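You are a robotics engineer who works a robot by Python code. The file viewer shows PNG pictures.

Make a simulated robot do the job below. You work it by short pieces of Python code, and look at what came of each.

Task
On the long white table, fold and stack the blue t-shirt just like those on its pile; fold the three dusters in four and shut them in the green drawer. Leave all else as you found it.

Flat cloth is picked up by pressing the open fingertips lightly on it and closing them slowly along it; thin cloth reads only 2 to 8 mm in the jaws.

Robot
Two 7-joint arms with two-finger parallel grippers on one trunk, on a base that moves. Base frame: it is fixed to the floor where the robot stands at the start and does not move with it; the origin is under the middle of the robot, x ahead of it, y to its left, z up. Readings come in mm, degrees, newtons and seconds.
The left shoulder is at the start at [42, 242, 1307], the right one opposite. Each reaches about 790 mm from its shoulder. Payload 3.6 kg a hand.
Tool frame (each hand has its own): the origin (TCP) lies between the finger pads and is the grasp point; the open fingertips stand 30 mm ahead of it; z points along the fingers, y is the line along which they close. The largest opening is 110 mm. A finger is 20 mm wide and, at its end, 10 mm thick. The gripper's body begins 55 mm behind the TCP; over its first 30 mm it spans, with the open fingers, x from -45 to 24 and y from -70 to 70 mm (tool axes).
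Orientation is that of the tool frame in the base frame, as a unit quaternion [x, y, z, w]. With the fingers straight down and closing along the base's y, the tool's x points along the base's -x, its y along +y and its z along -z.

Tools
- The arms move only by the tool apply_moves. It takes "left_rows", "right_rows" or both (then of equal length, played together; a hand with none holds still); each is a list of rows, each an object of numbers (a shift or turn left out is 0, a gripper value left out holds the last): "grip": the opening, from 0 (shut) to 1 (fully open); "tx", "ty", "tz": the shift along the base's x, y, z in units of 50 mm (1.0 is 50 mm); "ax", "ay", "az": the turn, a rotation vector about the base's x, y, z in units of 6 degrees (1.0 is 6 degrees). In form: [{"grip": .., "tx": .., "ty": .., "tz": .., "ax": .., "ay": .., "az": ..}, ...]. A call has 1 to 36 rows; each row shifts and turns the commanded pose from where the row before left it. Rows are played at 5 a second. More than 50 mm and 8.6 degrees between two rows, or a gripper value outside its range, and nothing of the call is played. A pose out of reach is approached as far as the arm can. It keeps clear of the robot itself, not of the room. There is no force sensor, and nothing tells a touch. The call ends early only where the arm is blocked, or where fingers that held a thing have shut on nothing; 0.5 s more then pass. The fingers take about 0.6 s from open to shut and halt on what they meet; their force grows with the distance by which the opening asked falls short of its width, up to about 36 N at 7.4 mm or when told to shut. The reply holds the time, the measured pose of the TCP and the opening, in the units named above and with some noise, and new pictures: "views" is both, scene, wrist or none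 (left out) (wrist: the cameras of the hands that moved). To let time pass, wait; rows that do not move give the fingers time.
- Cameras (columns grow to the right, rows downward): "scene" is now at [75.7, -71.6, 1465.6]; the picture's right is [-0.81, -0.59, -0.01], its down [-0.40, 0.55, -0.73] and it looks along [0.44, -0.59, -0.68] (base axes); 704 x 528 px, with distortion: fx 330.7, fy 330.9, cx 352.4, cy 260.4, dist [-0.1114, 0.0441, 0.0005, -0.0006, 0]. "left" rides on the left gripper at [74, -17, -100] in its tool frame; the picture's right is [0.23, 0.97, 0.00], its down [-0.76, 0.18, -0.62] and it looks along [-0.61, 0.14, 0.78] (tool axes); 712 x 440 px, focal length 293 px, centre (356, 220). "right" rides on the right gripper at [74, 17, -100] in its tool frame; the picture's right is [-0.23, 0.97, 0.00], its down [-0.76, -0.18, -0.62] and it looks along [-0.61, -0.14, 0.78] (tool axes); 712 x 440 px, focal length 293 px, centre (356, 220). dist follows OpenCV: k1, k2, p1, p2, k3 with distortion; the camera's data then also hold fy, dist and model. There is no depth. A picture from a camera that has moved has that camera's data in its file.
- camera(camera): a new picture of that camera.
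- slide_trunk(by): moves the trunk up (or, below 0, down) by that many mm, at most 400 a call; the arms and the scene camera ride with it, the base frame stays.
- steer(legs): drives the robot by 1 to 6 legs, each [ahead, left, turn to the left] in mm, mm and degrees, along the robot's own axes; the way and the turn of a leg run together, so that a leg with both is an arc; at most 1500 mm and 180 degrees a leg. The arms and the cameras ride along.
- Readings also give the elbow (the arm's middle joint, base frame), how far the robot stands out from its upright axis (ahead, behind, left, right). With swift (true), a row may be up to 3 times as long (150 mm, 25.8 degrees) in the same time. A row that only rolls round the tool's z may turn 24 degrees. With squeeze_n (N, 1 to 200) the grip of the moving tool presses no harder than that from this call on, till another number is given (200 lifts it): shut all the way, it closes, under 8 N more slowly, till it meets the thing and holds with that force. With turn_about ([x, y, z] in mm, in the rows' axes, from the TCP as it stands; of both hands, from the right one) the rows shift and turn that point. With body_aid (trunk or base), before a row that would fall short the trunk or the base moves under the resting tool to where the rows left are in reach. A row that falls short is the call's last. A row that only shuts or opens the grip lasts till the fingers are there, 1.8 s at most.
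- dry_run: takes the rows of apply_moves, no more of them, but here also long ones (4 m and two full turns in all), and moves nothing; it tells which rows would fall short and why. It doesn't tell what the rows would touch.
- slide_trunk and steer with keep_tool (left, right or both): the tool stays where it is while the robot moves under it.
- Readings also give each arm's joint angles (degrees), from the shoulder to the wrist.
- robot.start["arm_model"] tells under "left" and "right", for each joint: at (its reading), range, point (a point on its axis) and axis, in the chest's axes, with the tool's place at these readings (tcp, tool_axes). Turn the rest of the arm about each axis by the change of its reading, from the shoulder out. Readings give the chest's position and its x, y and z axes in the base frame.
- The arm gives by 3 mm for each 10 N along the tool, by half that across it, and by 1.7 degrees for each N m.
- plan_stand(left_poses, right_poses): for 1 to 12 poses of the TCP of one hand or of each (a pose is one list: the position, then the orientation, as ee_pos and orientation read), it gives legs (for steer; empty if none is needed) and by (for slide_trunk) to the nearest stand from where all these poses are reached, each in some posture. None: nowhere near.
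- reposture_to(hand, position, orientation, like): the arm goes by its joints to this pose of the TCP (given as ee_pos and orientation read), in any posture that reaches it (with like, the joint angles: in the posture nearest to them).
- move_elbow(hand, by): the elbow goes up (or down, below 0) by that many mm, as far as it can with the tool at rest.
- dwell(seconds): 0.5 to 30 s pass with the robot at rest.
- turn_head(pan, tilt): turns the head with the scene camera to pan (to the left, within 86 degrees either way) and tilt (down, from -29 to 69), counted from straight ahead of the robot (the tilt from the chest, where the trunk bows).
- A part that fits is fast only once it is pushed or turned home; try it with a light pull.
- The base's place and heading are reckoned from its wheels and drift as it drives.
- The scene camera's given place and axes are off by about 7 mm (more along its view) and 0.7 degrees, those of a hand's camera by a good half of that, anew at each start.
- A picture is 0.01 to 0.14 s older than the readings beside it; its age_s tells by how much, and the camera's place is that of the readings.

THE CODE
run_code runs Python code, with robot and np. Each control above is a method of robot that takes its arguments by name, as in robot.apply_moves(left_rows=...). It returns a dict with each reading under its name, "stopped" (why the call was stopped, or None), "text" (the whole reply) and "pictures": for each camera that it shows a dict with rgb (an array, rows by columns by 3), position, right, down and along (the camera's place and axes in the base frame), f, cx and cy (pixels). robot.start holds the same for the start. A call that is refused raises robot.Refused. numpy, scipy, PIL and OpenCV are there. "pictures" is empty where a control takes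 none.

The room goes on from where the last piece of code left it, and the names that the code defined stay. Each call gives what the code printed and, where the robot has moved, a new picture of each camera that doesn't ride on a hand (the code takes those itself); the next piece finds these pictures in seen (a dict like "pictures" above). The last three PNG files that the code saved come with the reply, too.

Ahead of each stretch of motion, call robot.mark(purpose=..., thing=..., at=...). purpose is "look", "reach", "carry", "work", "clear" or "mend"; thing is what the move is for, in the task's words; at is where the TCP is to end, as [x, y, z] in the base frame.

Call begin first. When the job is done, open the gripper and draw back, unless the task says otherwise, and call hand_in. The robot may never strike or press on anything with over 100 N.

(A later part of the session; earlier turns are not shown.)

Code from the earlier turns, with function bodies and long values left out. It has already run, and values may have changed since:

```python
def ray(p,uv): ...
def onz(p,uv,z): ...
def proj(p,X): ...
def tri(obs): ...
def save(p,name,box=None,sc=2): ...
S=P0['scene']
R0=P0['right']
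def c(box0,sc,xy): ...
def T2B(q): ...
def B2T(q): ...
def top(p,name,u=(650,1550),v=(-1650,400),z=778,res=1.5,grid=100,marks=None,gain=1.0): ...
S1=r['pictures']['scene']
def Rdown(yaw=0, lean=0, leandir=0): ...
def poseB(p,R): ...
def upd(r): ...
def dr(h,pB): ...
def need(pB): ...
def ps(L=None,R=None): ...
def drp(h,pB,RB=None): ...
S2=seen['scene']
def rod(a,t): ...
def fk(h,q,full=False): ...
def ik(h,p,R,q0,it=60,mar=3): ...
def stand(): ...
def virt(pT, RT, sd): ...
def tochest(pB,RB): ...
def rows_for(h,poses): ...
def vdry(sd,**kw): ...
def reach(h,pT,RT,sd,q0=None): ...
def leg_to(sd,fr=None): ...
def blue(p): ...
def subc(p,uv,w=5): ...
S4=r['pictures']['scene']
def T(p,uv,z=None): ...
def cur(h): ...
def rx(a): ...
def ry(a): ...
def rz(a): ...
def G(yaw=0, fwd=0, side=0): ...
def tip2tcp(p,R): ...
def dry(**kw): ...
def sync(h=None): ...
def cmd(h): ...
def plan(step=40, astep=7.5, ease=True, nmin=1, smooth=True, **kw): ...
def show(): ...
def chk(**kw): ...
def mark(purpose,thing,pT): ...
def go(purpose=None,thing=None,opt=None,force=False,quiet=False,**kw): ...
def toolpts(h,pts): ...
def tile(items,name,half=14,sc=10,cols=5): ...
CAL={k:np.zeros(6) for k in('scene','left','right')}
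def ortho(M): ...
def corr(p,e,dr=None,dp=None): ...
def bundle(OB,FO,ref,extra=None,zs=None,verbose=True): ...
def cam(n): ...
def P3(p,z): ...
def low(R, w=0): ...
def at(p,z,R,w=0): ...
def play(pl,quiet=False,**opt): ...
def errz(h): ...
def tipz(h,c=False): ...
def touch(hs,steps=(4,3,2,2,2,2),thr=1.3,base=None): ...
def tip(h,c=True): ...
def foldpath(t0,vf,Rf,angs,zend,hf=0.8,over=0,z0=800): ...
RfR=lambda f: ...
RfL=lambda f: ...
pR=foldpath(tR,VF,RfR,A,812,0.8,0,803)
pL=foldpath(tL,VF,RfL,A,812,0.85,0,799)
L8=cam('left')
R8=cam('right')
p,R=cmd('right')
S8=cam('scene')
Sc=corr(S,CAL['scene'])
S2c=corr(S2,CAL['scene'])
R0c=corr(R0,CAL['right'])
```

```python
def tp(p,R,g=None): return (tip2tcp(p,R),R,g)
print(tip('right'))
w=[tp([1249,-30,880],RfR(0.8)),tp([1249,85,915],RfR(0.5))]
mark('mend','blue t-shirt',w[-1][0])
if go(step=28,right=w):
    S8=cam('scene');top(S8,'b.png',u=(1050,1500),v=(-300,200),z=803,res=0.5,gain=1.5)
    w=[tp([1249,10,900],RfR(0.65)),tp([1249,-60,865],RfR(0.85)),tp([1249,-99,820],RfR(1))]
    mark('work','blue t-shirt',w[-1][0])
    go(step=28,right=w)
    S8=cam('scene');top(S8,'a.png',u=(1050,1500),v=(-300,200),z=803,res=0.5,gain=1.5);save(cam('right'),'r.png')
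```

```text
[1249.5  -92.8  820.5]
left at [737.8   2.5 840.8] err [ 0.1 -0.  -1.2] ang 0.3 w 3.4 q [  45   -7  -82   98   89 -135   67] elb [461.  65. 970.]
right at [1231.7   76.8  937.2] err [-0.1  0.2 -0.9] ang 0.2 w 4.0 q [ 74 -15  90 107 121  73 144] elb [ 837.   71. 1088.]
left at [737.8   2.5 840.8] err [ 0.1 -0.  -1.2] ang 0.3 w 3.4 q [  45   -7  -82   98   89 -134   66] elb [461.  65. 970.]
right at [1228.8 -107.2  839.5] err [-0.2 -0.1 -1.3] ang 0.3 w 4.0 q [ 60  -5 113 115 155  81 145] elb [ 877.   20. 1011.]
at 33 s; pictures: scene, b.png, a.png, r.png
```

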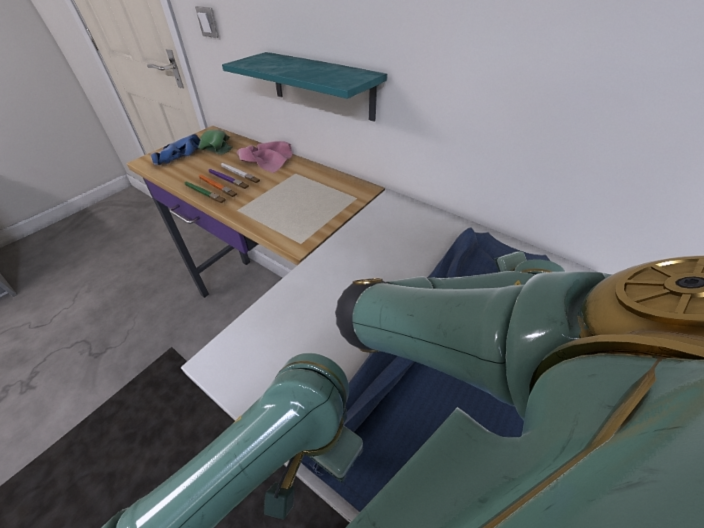

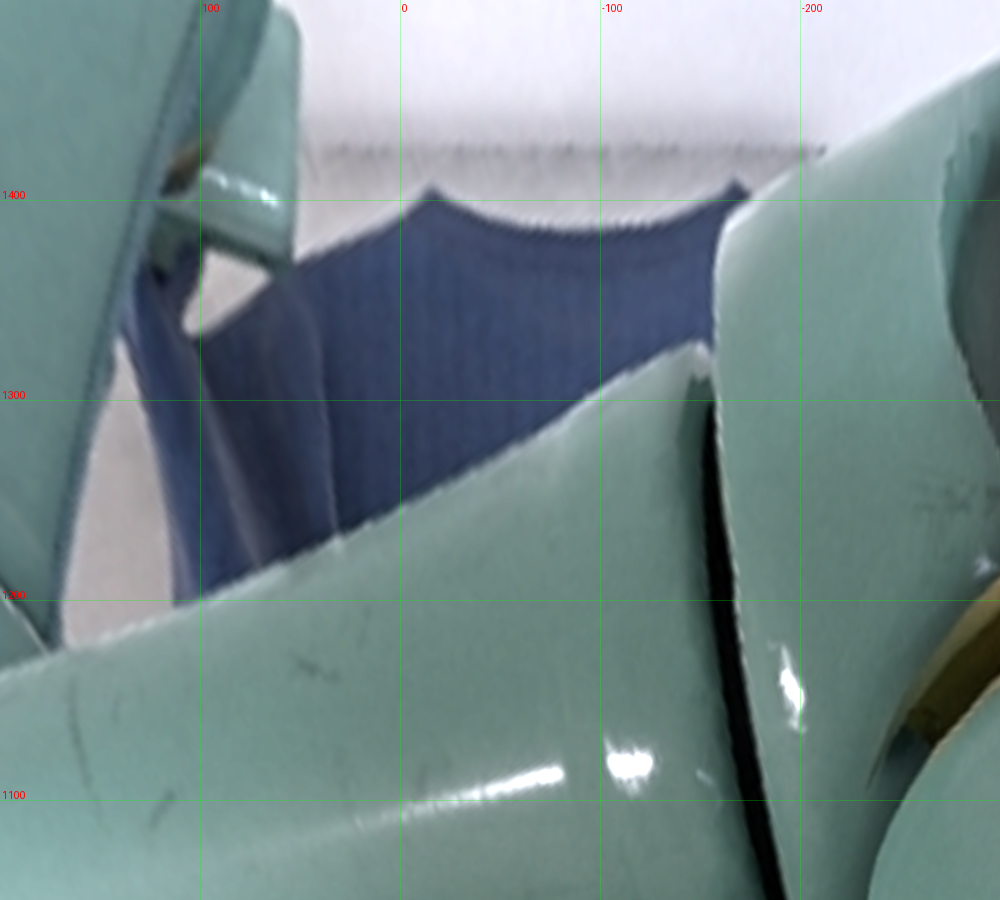

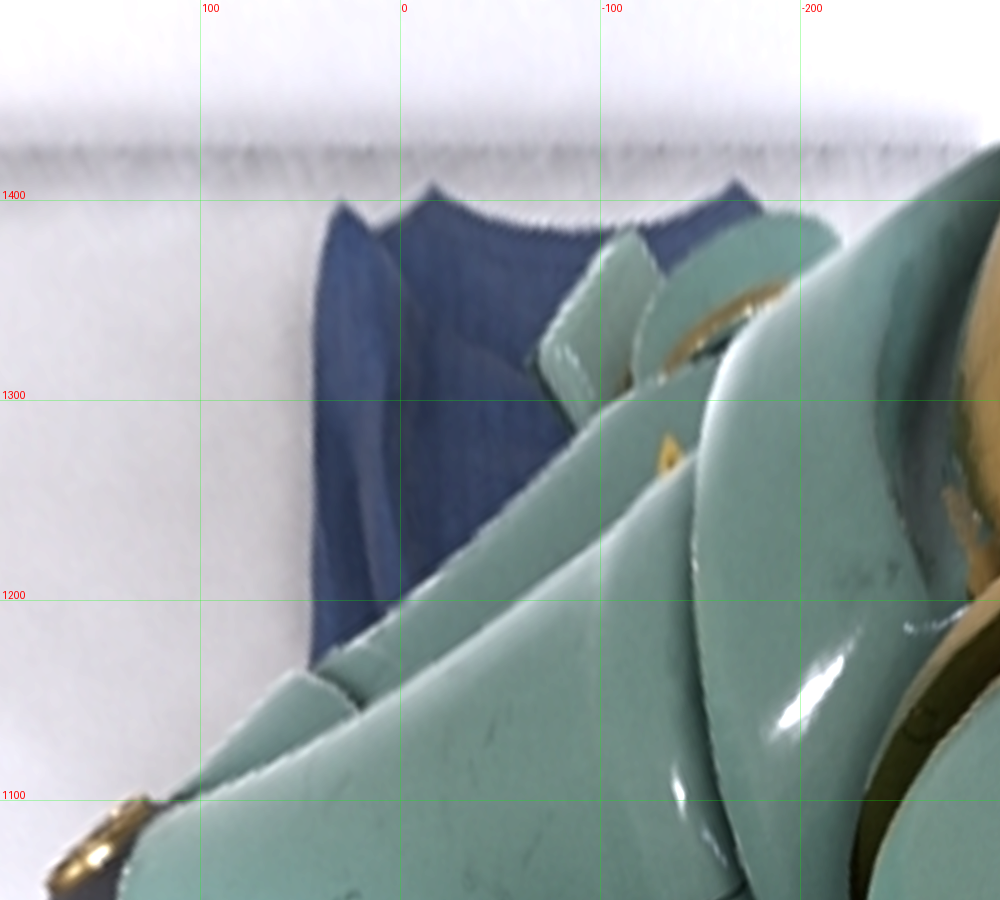

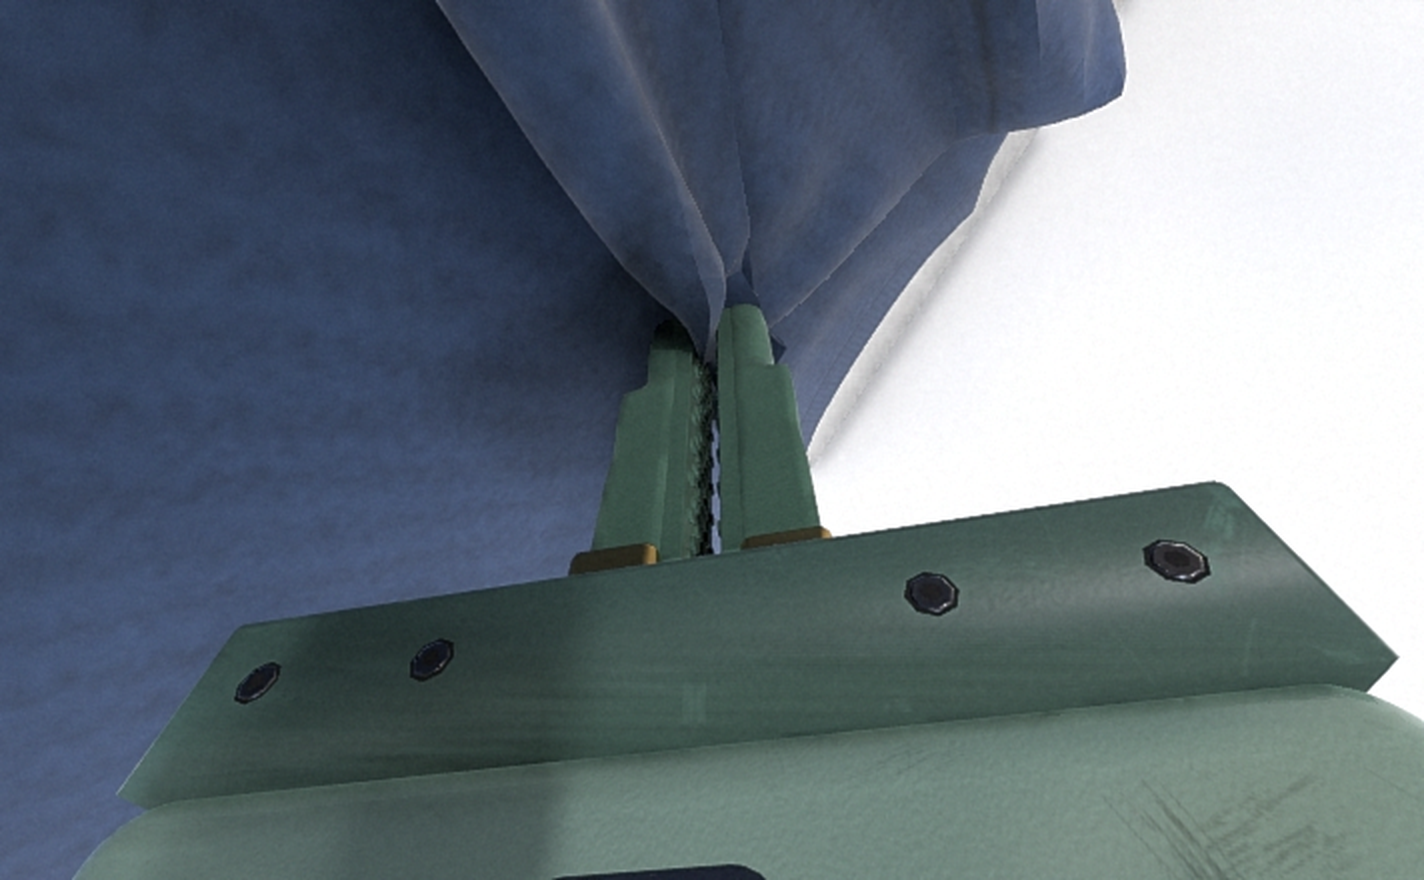

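```python
pl_,Rl=cmd('left');pr_,Rr=cmd('right')
mark('clear','blue t-shirt',pr_+[0,-20,20])
go(nmin=4,ease=False,left=[(pl_+[0,-18,2],None,46)],right=[(pr_+[-3,-12,10],None,36)])
save(cam('left'),'l.png');save(cam('right'),'r.png')
```

```text
left at [737.  -15.8 842.9] err [-0.6 -0.3 -1.1] ang 0.5 w 45.4 q [  45   -8  -85   99   90 -135   70] elb [464.  63. 970.]
right at [1226.  -119.3  850.3] err [-0.  -0.2 -0.5] ang 0.4 w 36.0 q [ 59  -5 112 117 153  86 144] elb [ 879.   16. 1007.]
at 35 s; pictures: scene, l.png, r.png
```

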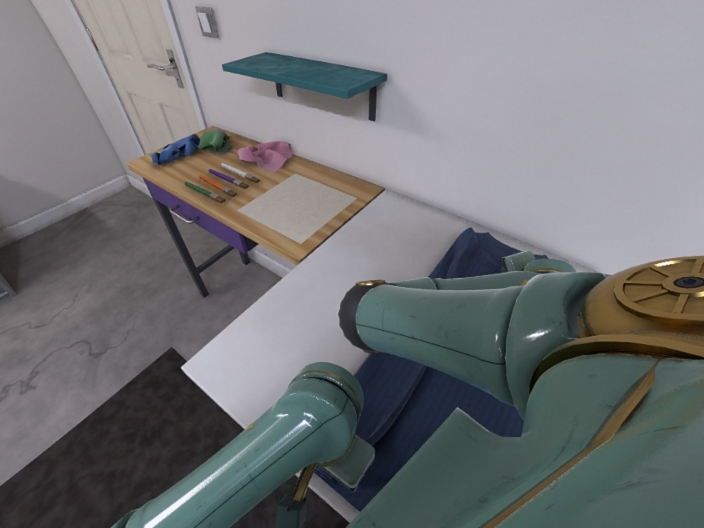

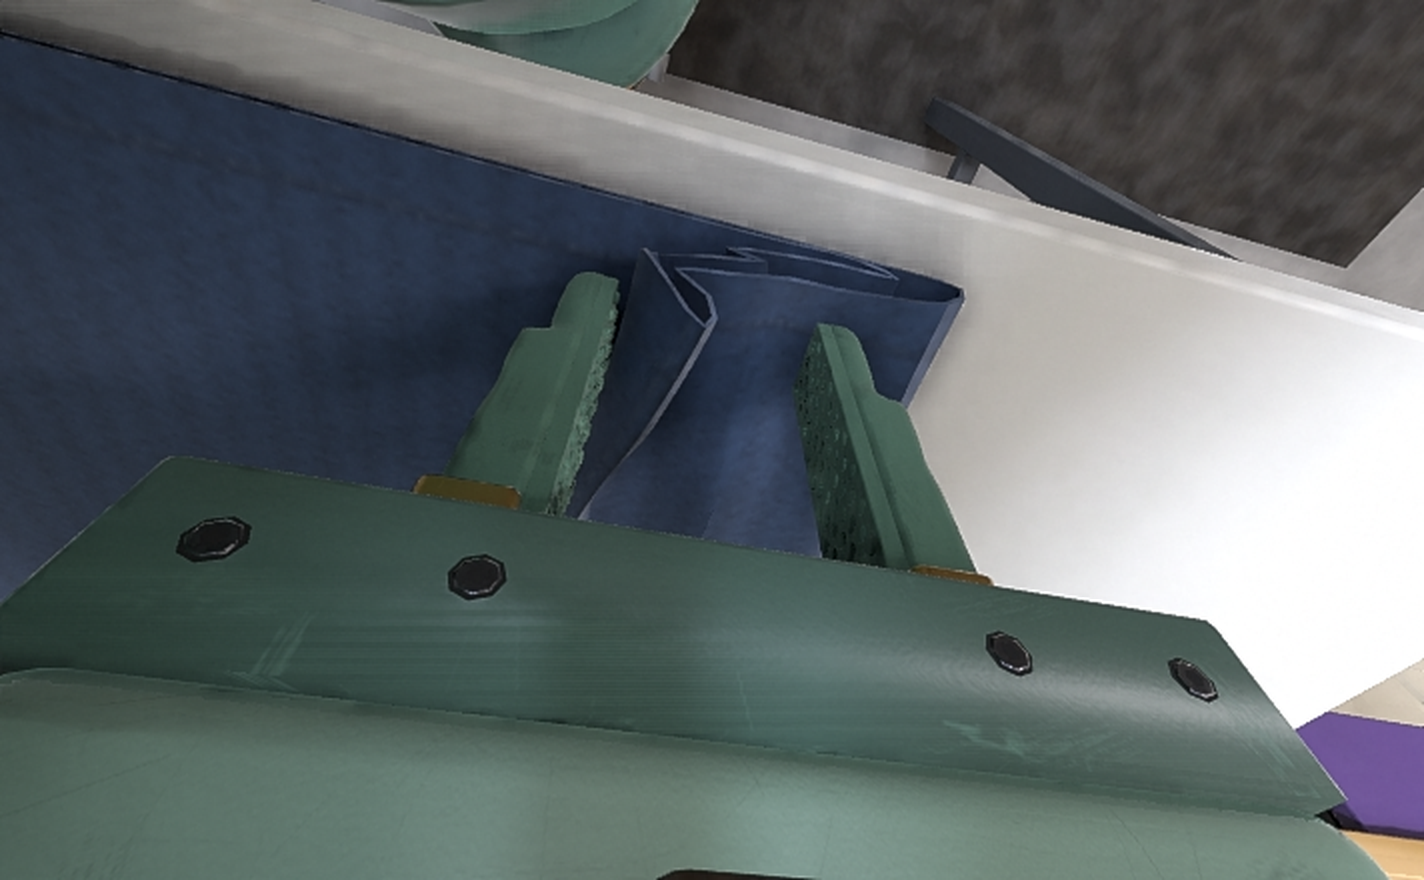

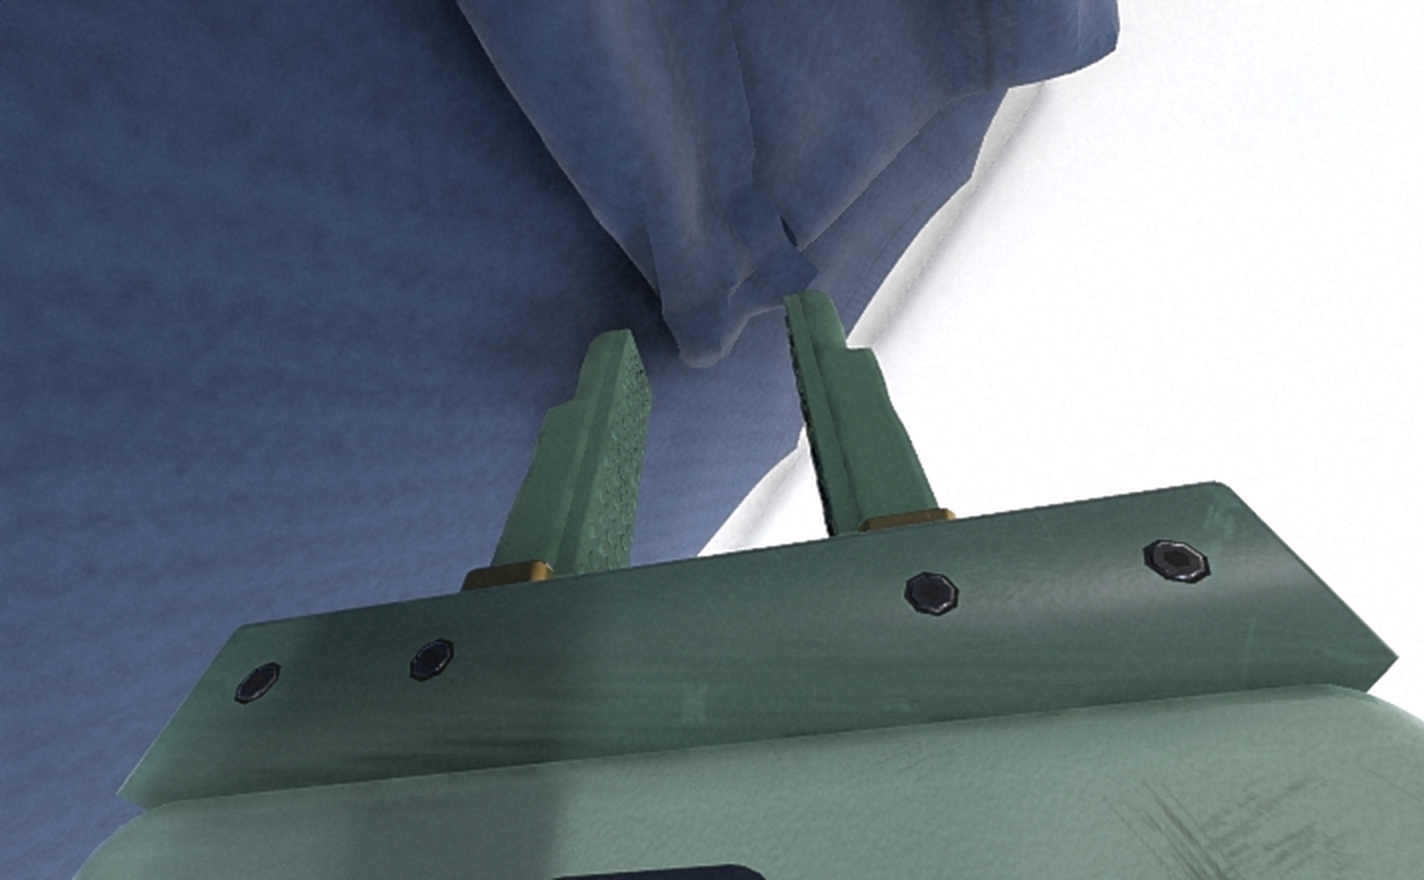

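```python
pl_,Rl=cmd('left');pr_,Rr=cmd('right')
for dv in (30,40,50):
  for sl in (0,-12,-20):
    R_=G(0,0,sl)
    print(dv,sl,chk(left=[tp(tip('left')+[0,-dv,-1-0.4*sl*0],R_)]))
```

```text
30 0 ('every row is in reach', 1)
30 -12 ('every row is in reach', 2)
30 -20 ('every row is in reach', 4)
40 0 ("left hand would fall short: row 2 (row 2: the arm would meet the robot's body; short by 4.0 mm and 0.0 degrees; the last pose is in reach with the trunk moved by 50.0 mm; with body_aid the robot looks for a place from which the rows are in reach)", 2)
40 -12 ('every row is in reach', 2)
40 -20 ('every row is in reach', 4)
50 0 ("left hand would fall short: row 2 (row 2: the arm would meet the robot's body; short by 14.0 mm and 0.0 degrees; the last pose is in reach with the trunk moved by 50.0 mm; with body_aid the robot looks for a place from which the rows are in reach)", 2)
50 -12 ('every row is in reach', 2)
50 -20 ('every row is in reach', 4)
at 35 s; pictures: scene
```

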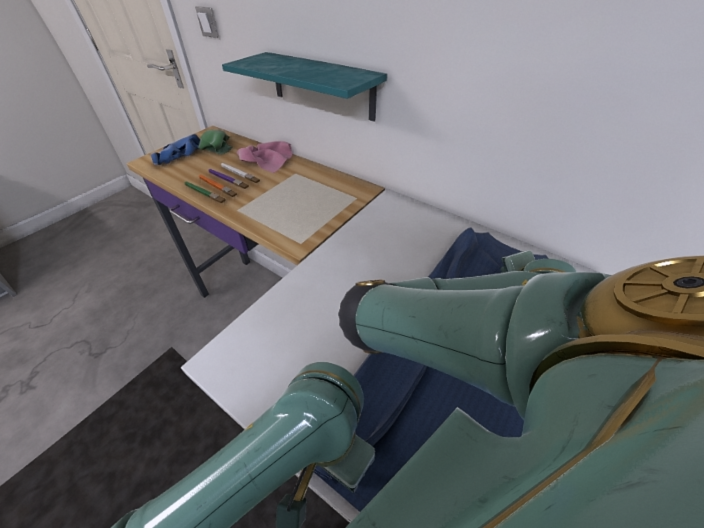

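```python
t0=tip('left');t1=tip('right')
mark('work','blue t-shirt',t1+[-20,-20,90])
go(step=22,left=[tp([t0[0]+3,t0[1]-55,816],G(0,0,-14)),tp([t0[0]+3,t0[1]-45,870],G(0,0,-14))],
   right=[tp(t1+[-15,-15,30],G(-28,22,28)),tp(t1+[-30,-10,80],G(-25,15,10))])
save(cam('left'),'l.png');save(cam('right'),'r.png')
```

```text
NOT PLAYED: left hand would fall short: row 5, 6 (row 5: the arm would meet the robot's body; short by 9.0 mm and 0.0 degrees; the last pose is in reach with the trunk moved by 50.0 mm; with body_aid the robot looks for a place from which the rows are in reach)
at 35 s; pictures: scene, l.png, r.png
```

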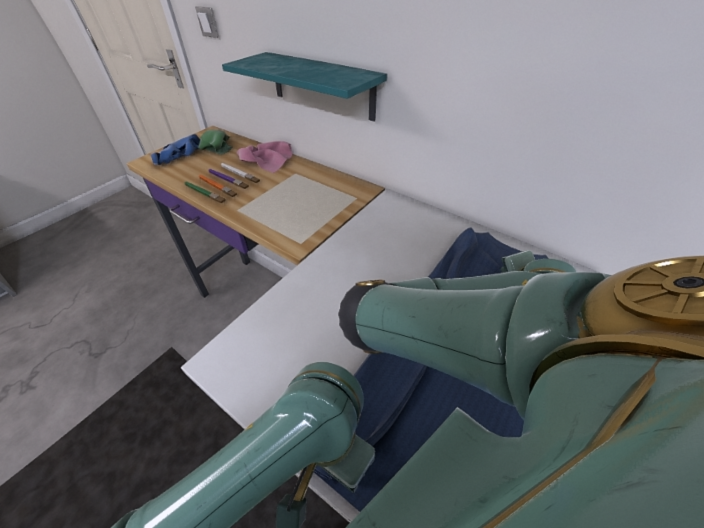

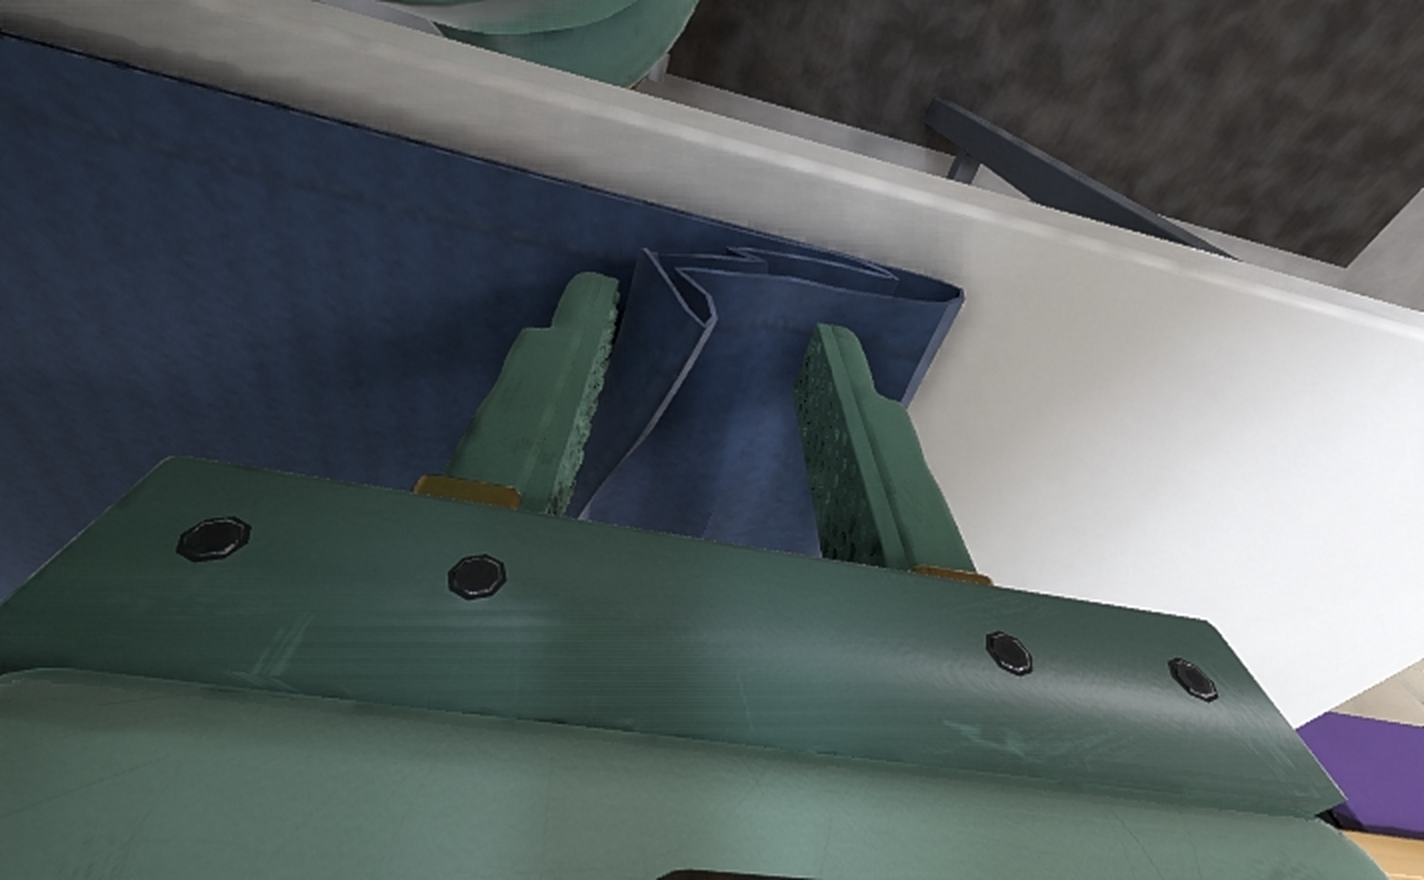

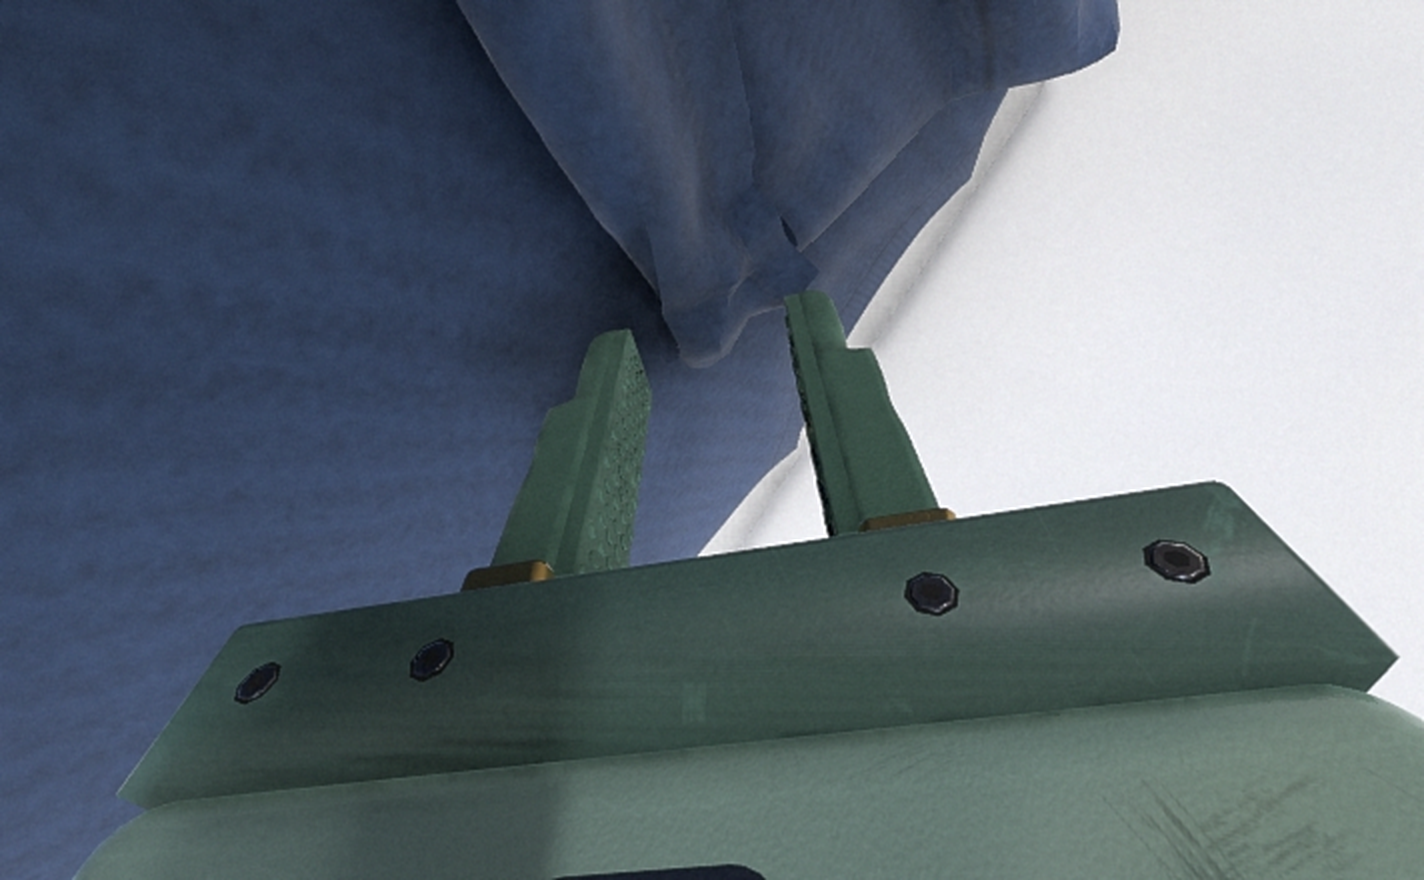

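```python
mark('work','blue t-shirt',t1+[-20,-20,90])
if go(step=22,left=[tp([t0[0]+3,t0[1]-55,818],G(0,0,-18)),tp([t0[0]+3,t0[1]-30,875],G(0,0,-20))],
   right=[tp(t1+[-15,-15,30],G(-28,22,28)),tp(t1+[-30,-10,80],G(-25,15,10))]):
  L9=cam('left');R9=cam('right');save(L9,'l.png',sc=1.6);save(R9,'r.png',sc=1.6)
```

```text
left at [739.8 -35.3 902.8] err [-0.8 -0.1 -0.4] ang 0.3 w 45.4 q [  50   -8  -76  100  113 -134   72] elb [470.  84. 989.]
right at [1206.8 -122.7  937.6] err [-0.1 -0.4 -0.9] ang 0.4 w 36.0 q [ 67   2  90 120  92 114 130] elb [ 920.   35. 1051.]
at 37 s; pictures: scene, l.png, r.png
```

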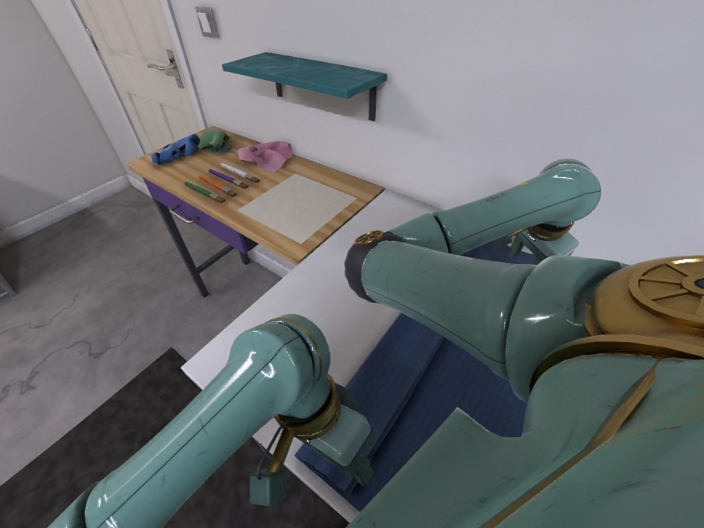

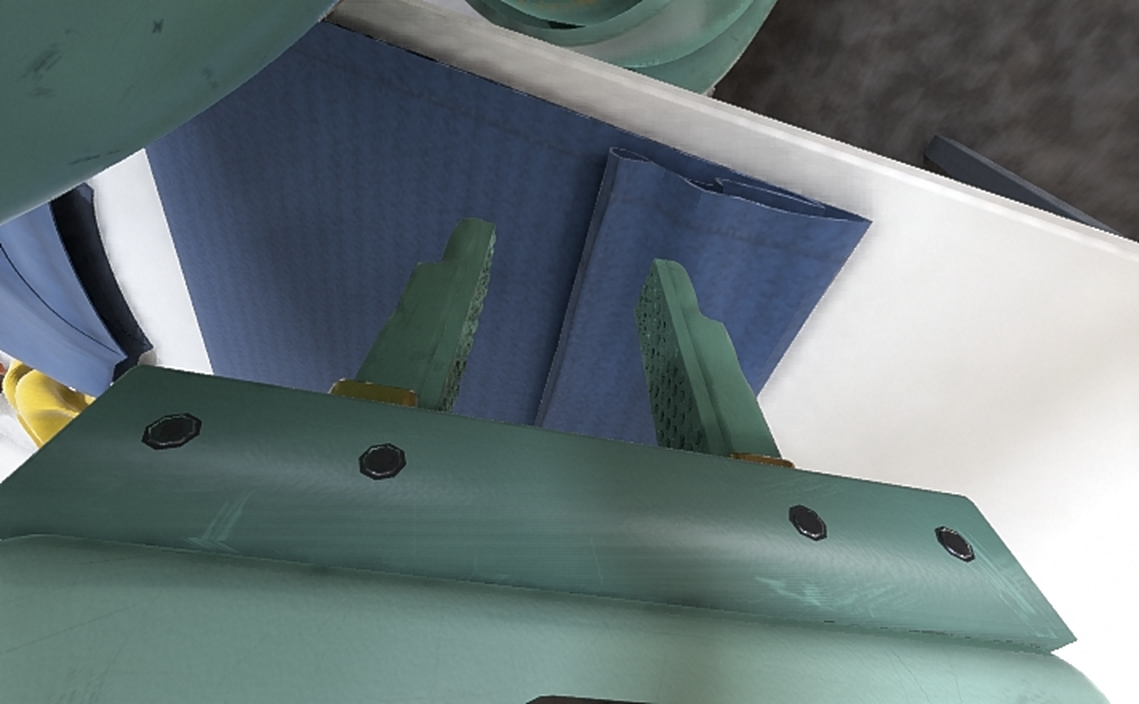

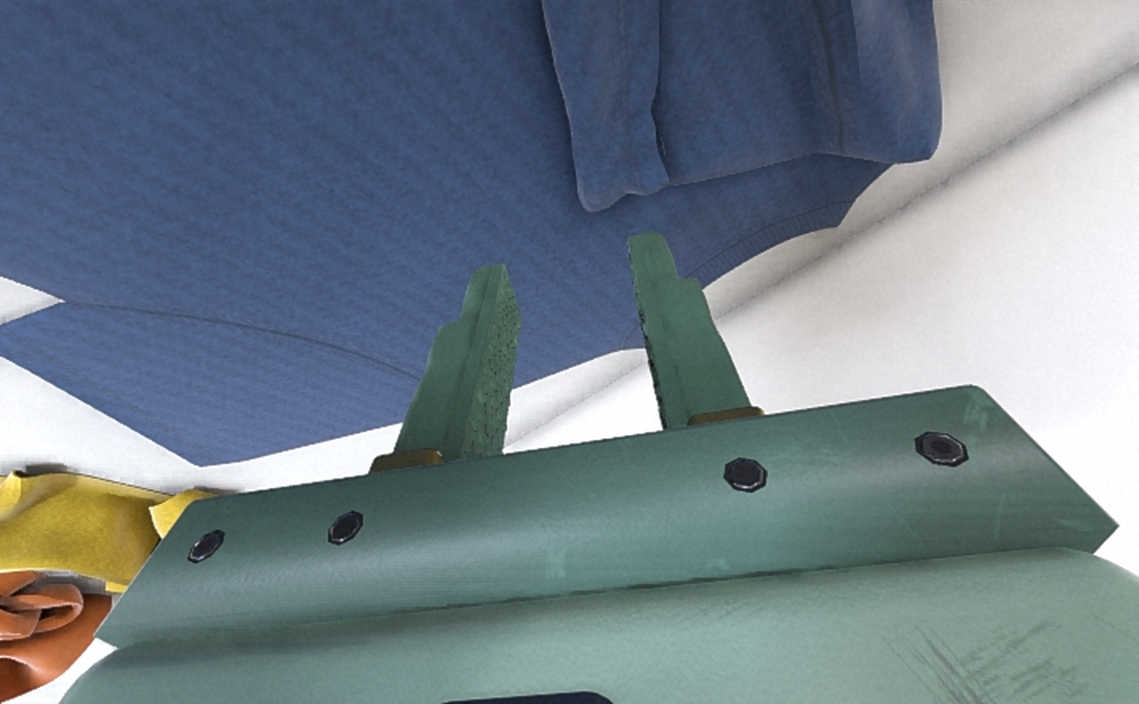

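```python
top(R9,'a.png',u=(1100,1450),v=(-300,100),z=812,res=0.4,gain=1.5,grid=50)
```

```text
at 37 s; pictures: a.png
```

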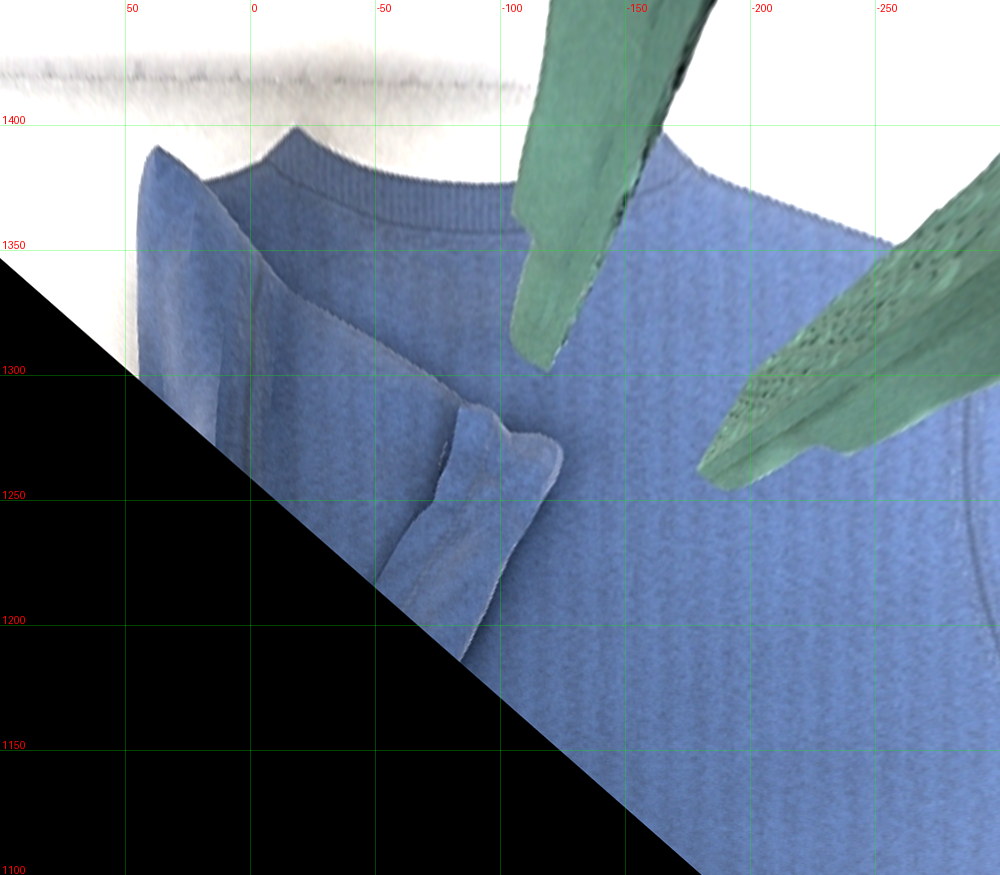

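```python
Rs=G(-27,12,-15);d_=np.array([-0.45,-0.89]);a_=np.array([1258,-52.])
w=[(at(a_,825,Rs),Rs,0),(at(a_+6*d_,806.5,Rs),Rs),(at(a_+60*d_,807,Rs),Rs),(at(a_+110*d_,809,Rs),Rs),(at(a_+125*d_,870,Rs),Rs)]
if go('work','blue t-shirt',step=25,right=w):
    R9=cam('right');save(R9,'r.png',sc=1.6);top(R9,'a.png',u=(1100,1450),v=(-300,100),z=808,res=0.4,gain=1.5,grid=50)
```

```text
left at [739.8 -35.4 902.5] err [-0.8 -0.2 -0.7] ang 0.2 w 45.4 q [  50   -8  -77  100  113 -134   72] elb [470.  84. 989.]
right at [1199.1 -153.8  900.6] err [-0.6 -0.2 -1. ] ang 0.2 w 4.0 q [ 61   3  87 107  74 111 140] elb [ 923.   17. 1026.]
at 40 s; pictures: scene, r.png, a.png
```

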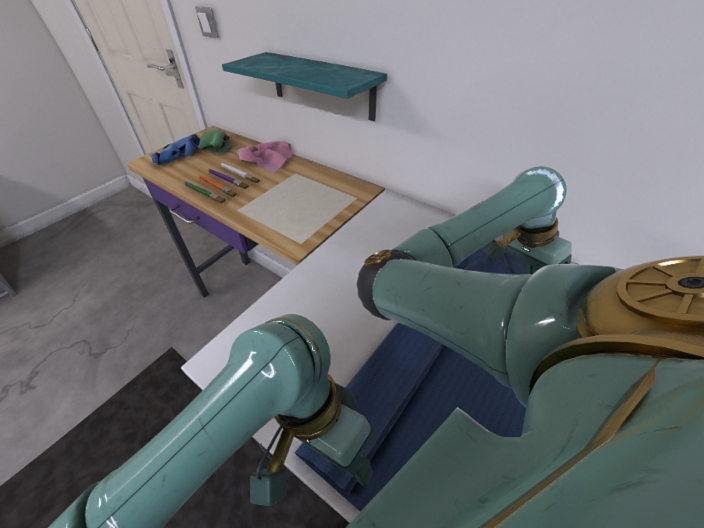

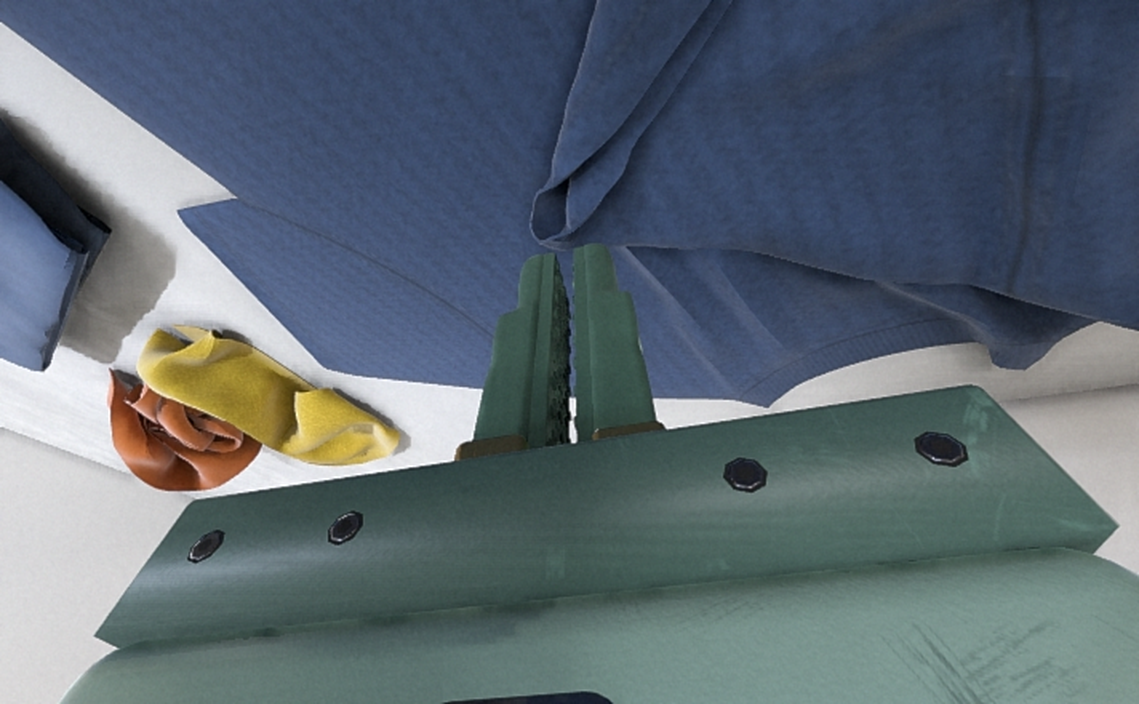

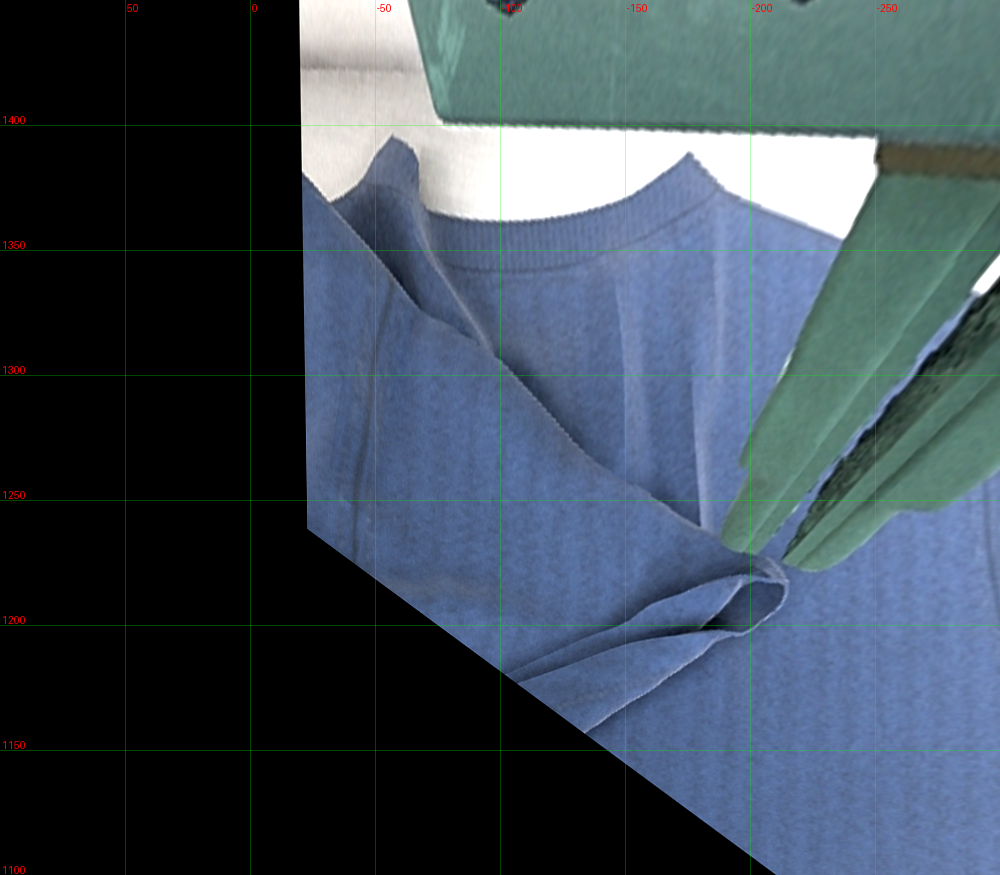

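```python
import inspect
_plan0=plan
def plan(**kw):
    out=_plan0(**kw)
    for h,w in kw.items():
        if h in('left','right'):
            gs=[x[2] for x in w if len(x)>2 and x[2] is not None]
            if gs:
                rows=out[h][0];idx=[i for i,r_ in enumerate(rows) if 'grip' in r_]
                j=min((idx[-1]+1) if idx else 0,len(rows)-1)
                if idx and abs(rows[idx[-1]]['grip']-gs[-1]/110)<1e-6: continue
                rows[j]['grip']=float(np.clip(gs[-1]/110,0,1))
    return out
Rv=G(0,0,0)
if go('mend','blue t-shirt',right=[([1290,-20,985],Rv,40)]):
    R9=cam('right');save(R9,'r.png',sc=1.6);top(R9,'a.png',u=(1000,1450),v=(-350,150),z=805,res=0.5,gain=1.5,grid=50)
```

```text
left at [739.8 -35.3 902.5] err [-0.8 -0.1 -0.7] ang 0.3 w 45.4 q [  50   -8  -76  100  113 -134   72] elb [469.  83. 989.]
right at [1289.6  -20.5  984. ] err [-0.4 -0.5 -1. ] ang 0.1 w 40.0 q [ 84  18  84  76  64 119 124] elb [1005.   29. 1146.]
at 41 s; pictures: scene, r.png, a.png
```

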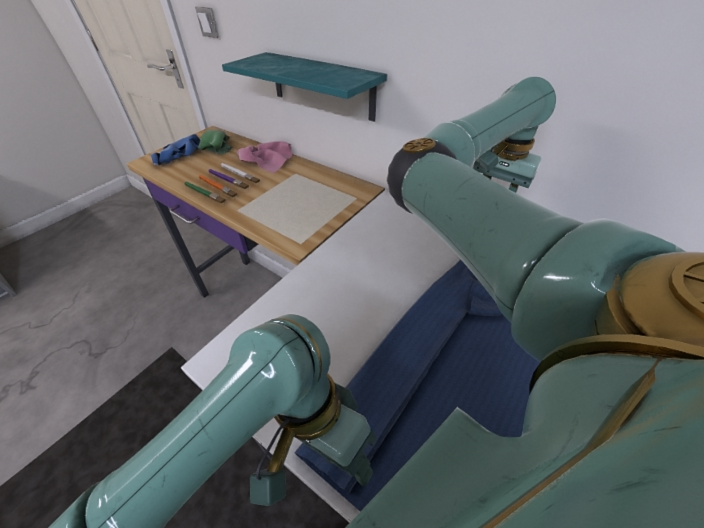

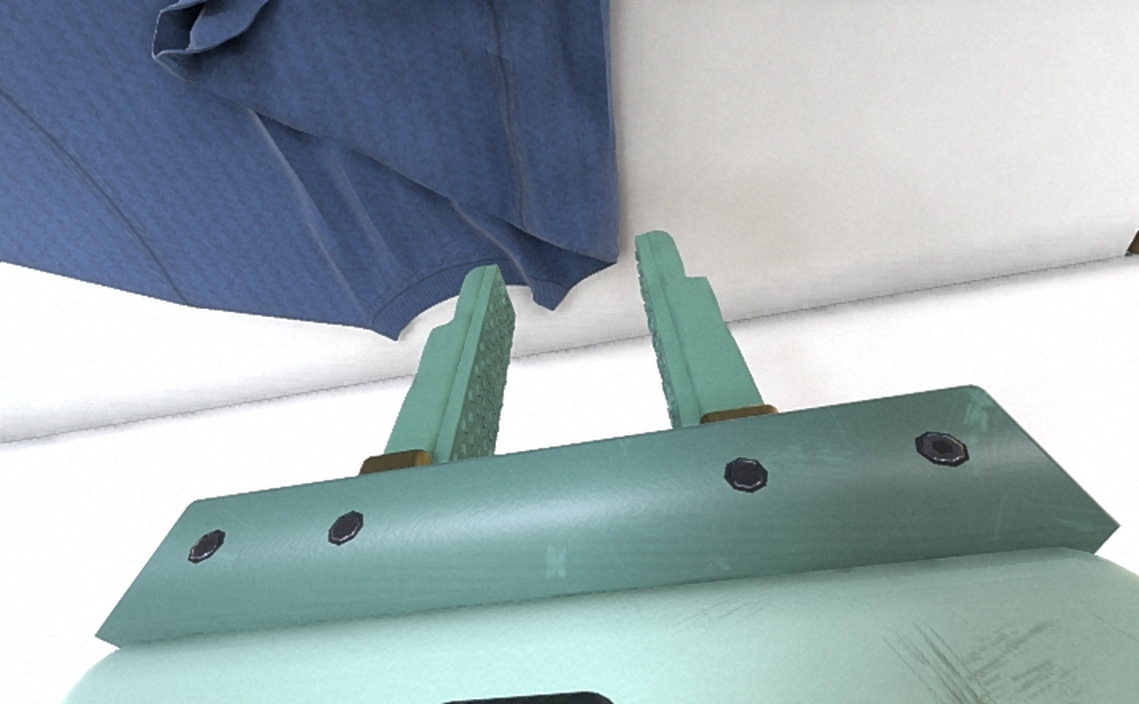

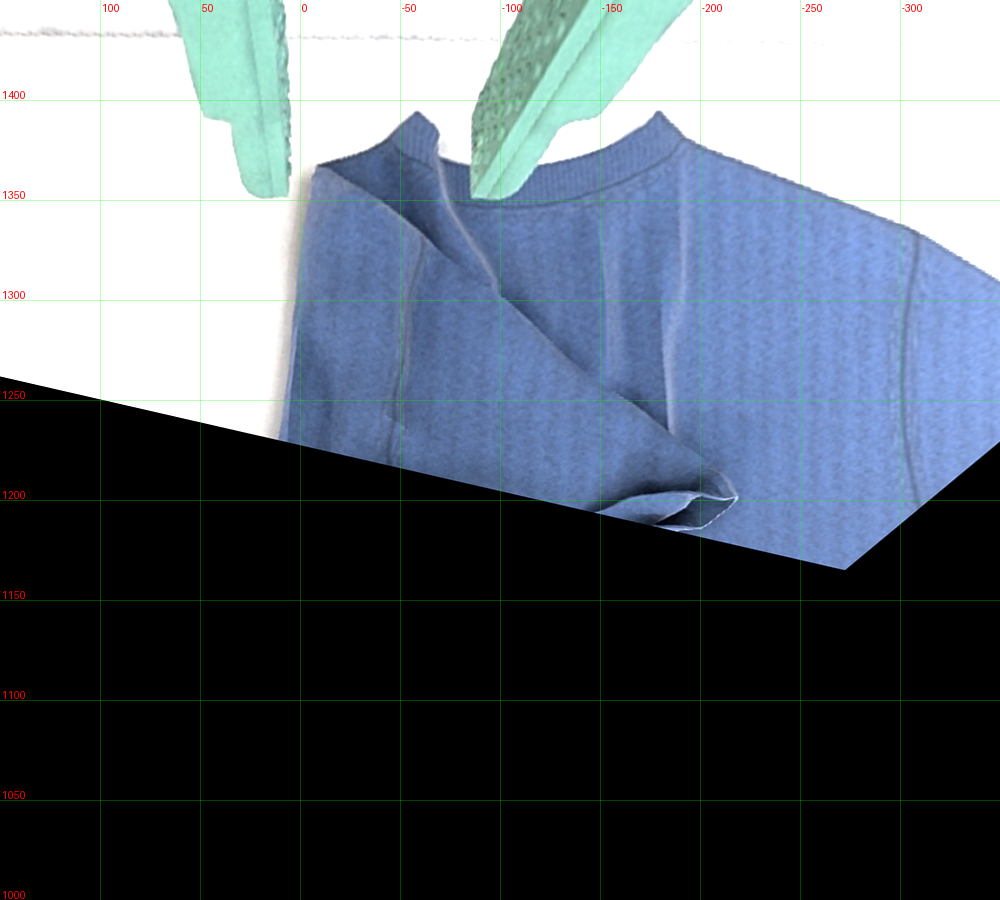

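```python
Rv=G(0,8,0)
if go('mend','blue t-shirt',right=[(at([1326,-30],812,Rv),Rv,12)]):
    touch(['right'],steps=(4,2,2,2,2),thr=1.6)
    p=cmd('right')[0]
    go('mend','blue t-shirt',step=10,right=[(p+[15,47,0],None)])
    R9=cam('right');save(R9,'r.png',sc=1.6);top(R9,'a.png',u=(1150,1450),v=(-250,150),z=803,res=0.4,gain=1.5,grid=50)
```

```text
left at [740.3 -35.1 902.5] err [-0.4  0.1 -0.7] ang 0.3 w 45.4 q [  50   -8  -76  100  113 -134   72] elb [470.  83. 989.]
right at [1321.2  -30.6  841.8] err [-0.6 -0.6 -1.3] ang 0.2 w 12.0 q [ 65  20  90  64  95  95 143] elb [1007.  -15. 1057.]
{'right': ('cmd 808.0', 'meas 807.1', 'lag 0.4')}
{'right': ('cmd 806.0', 'meas 805.6', 'lag 0.9')}
{'right': ('cmd 804.0', 'meas 804.8', 'lag 2.1')}
left at [740.2 -35.4 902.3] err [-0.5 -0.2 -0.9] ang 0.3 w 45.4 q [  50   -8  -76  100  113 -134   72] elb [470.  83. 989.]
right at [1336.4   15.3  835.8] err [-0.4 -1.7  0.7] ang 0.3 w 12.0 q [ 66  24  86  48  95  90 157] elb [1028.  -26. 1070.]
at 46 s; pictures: scene, r.png, a.png
```

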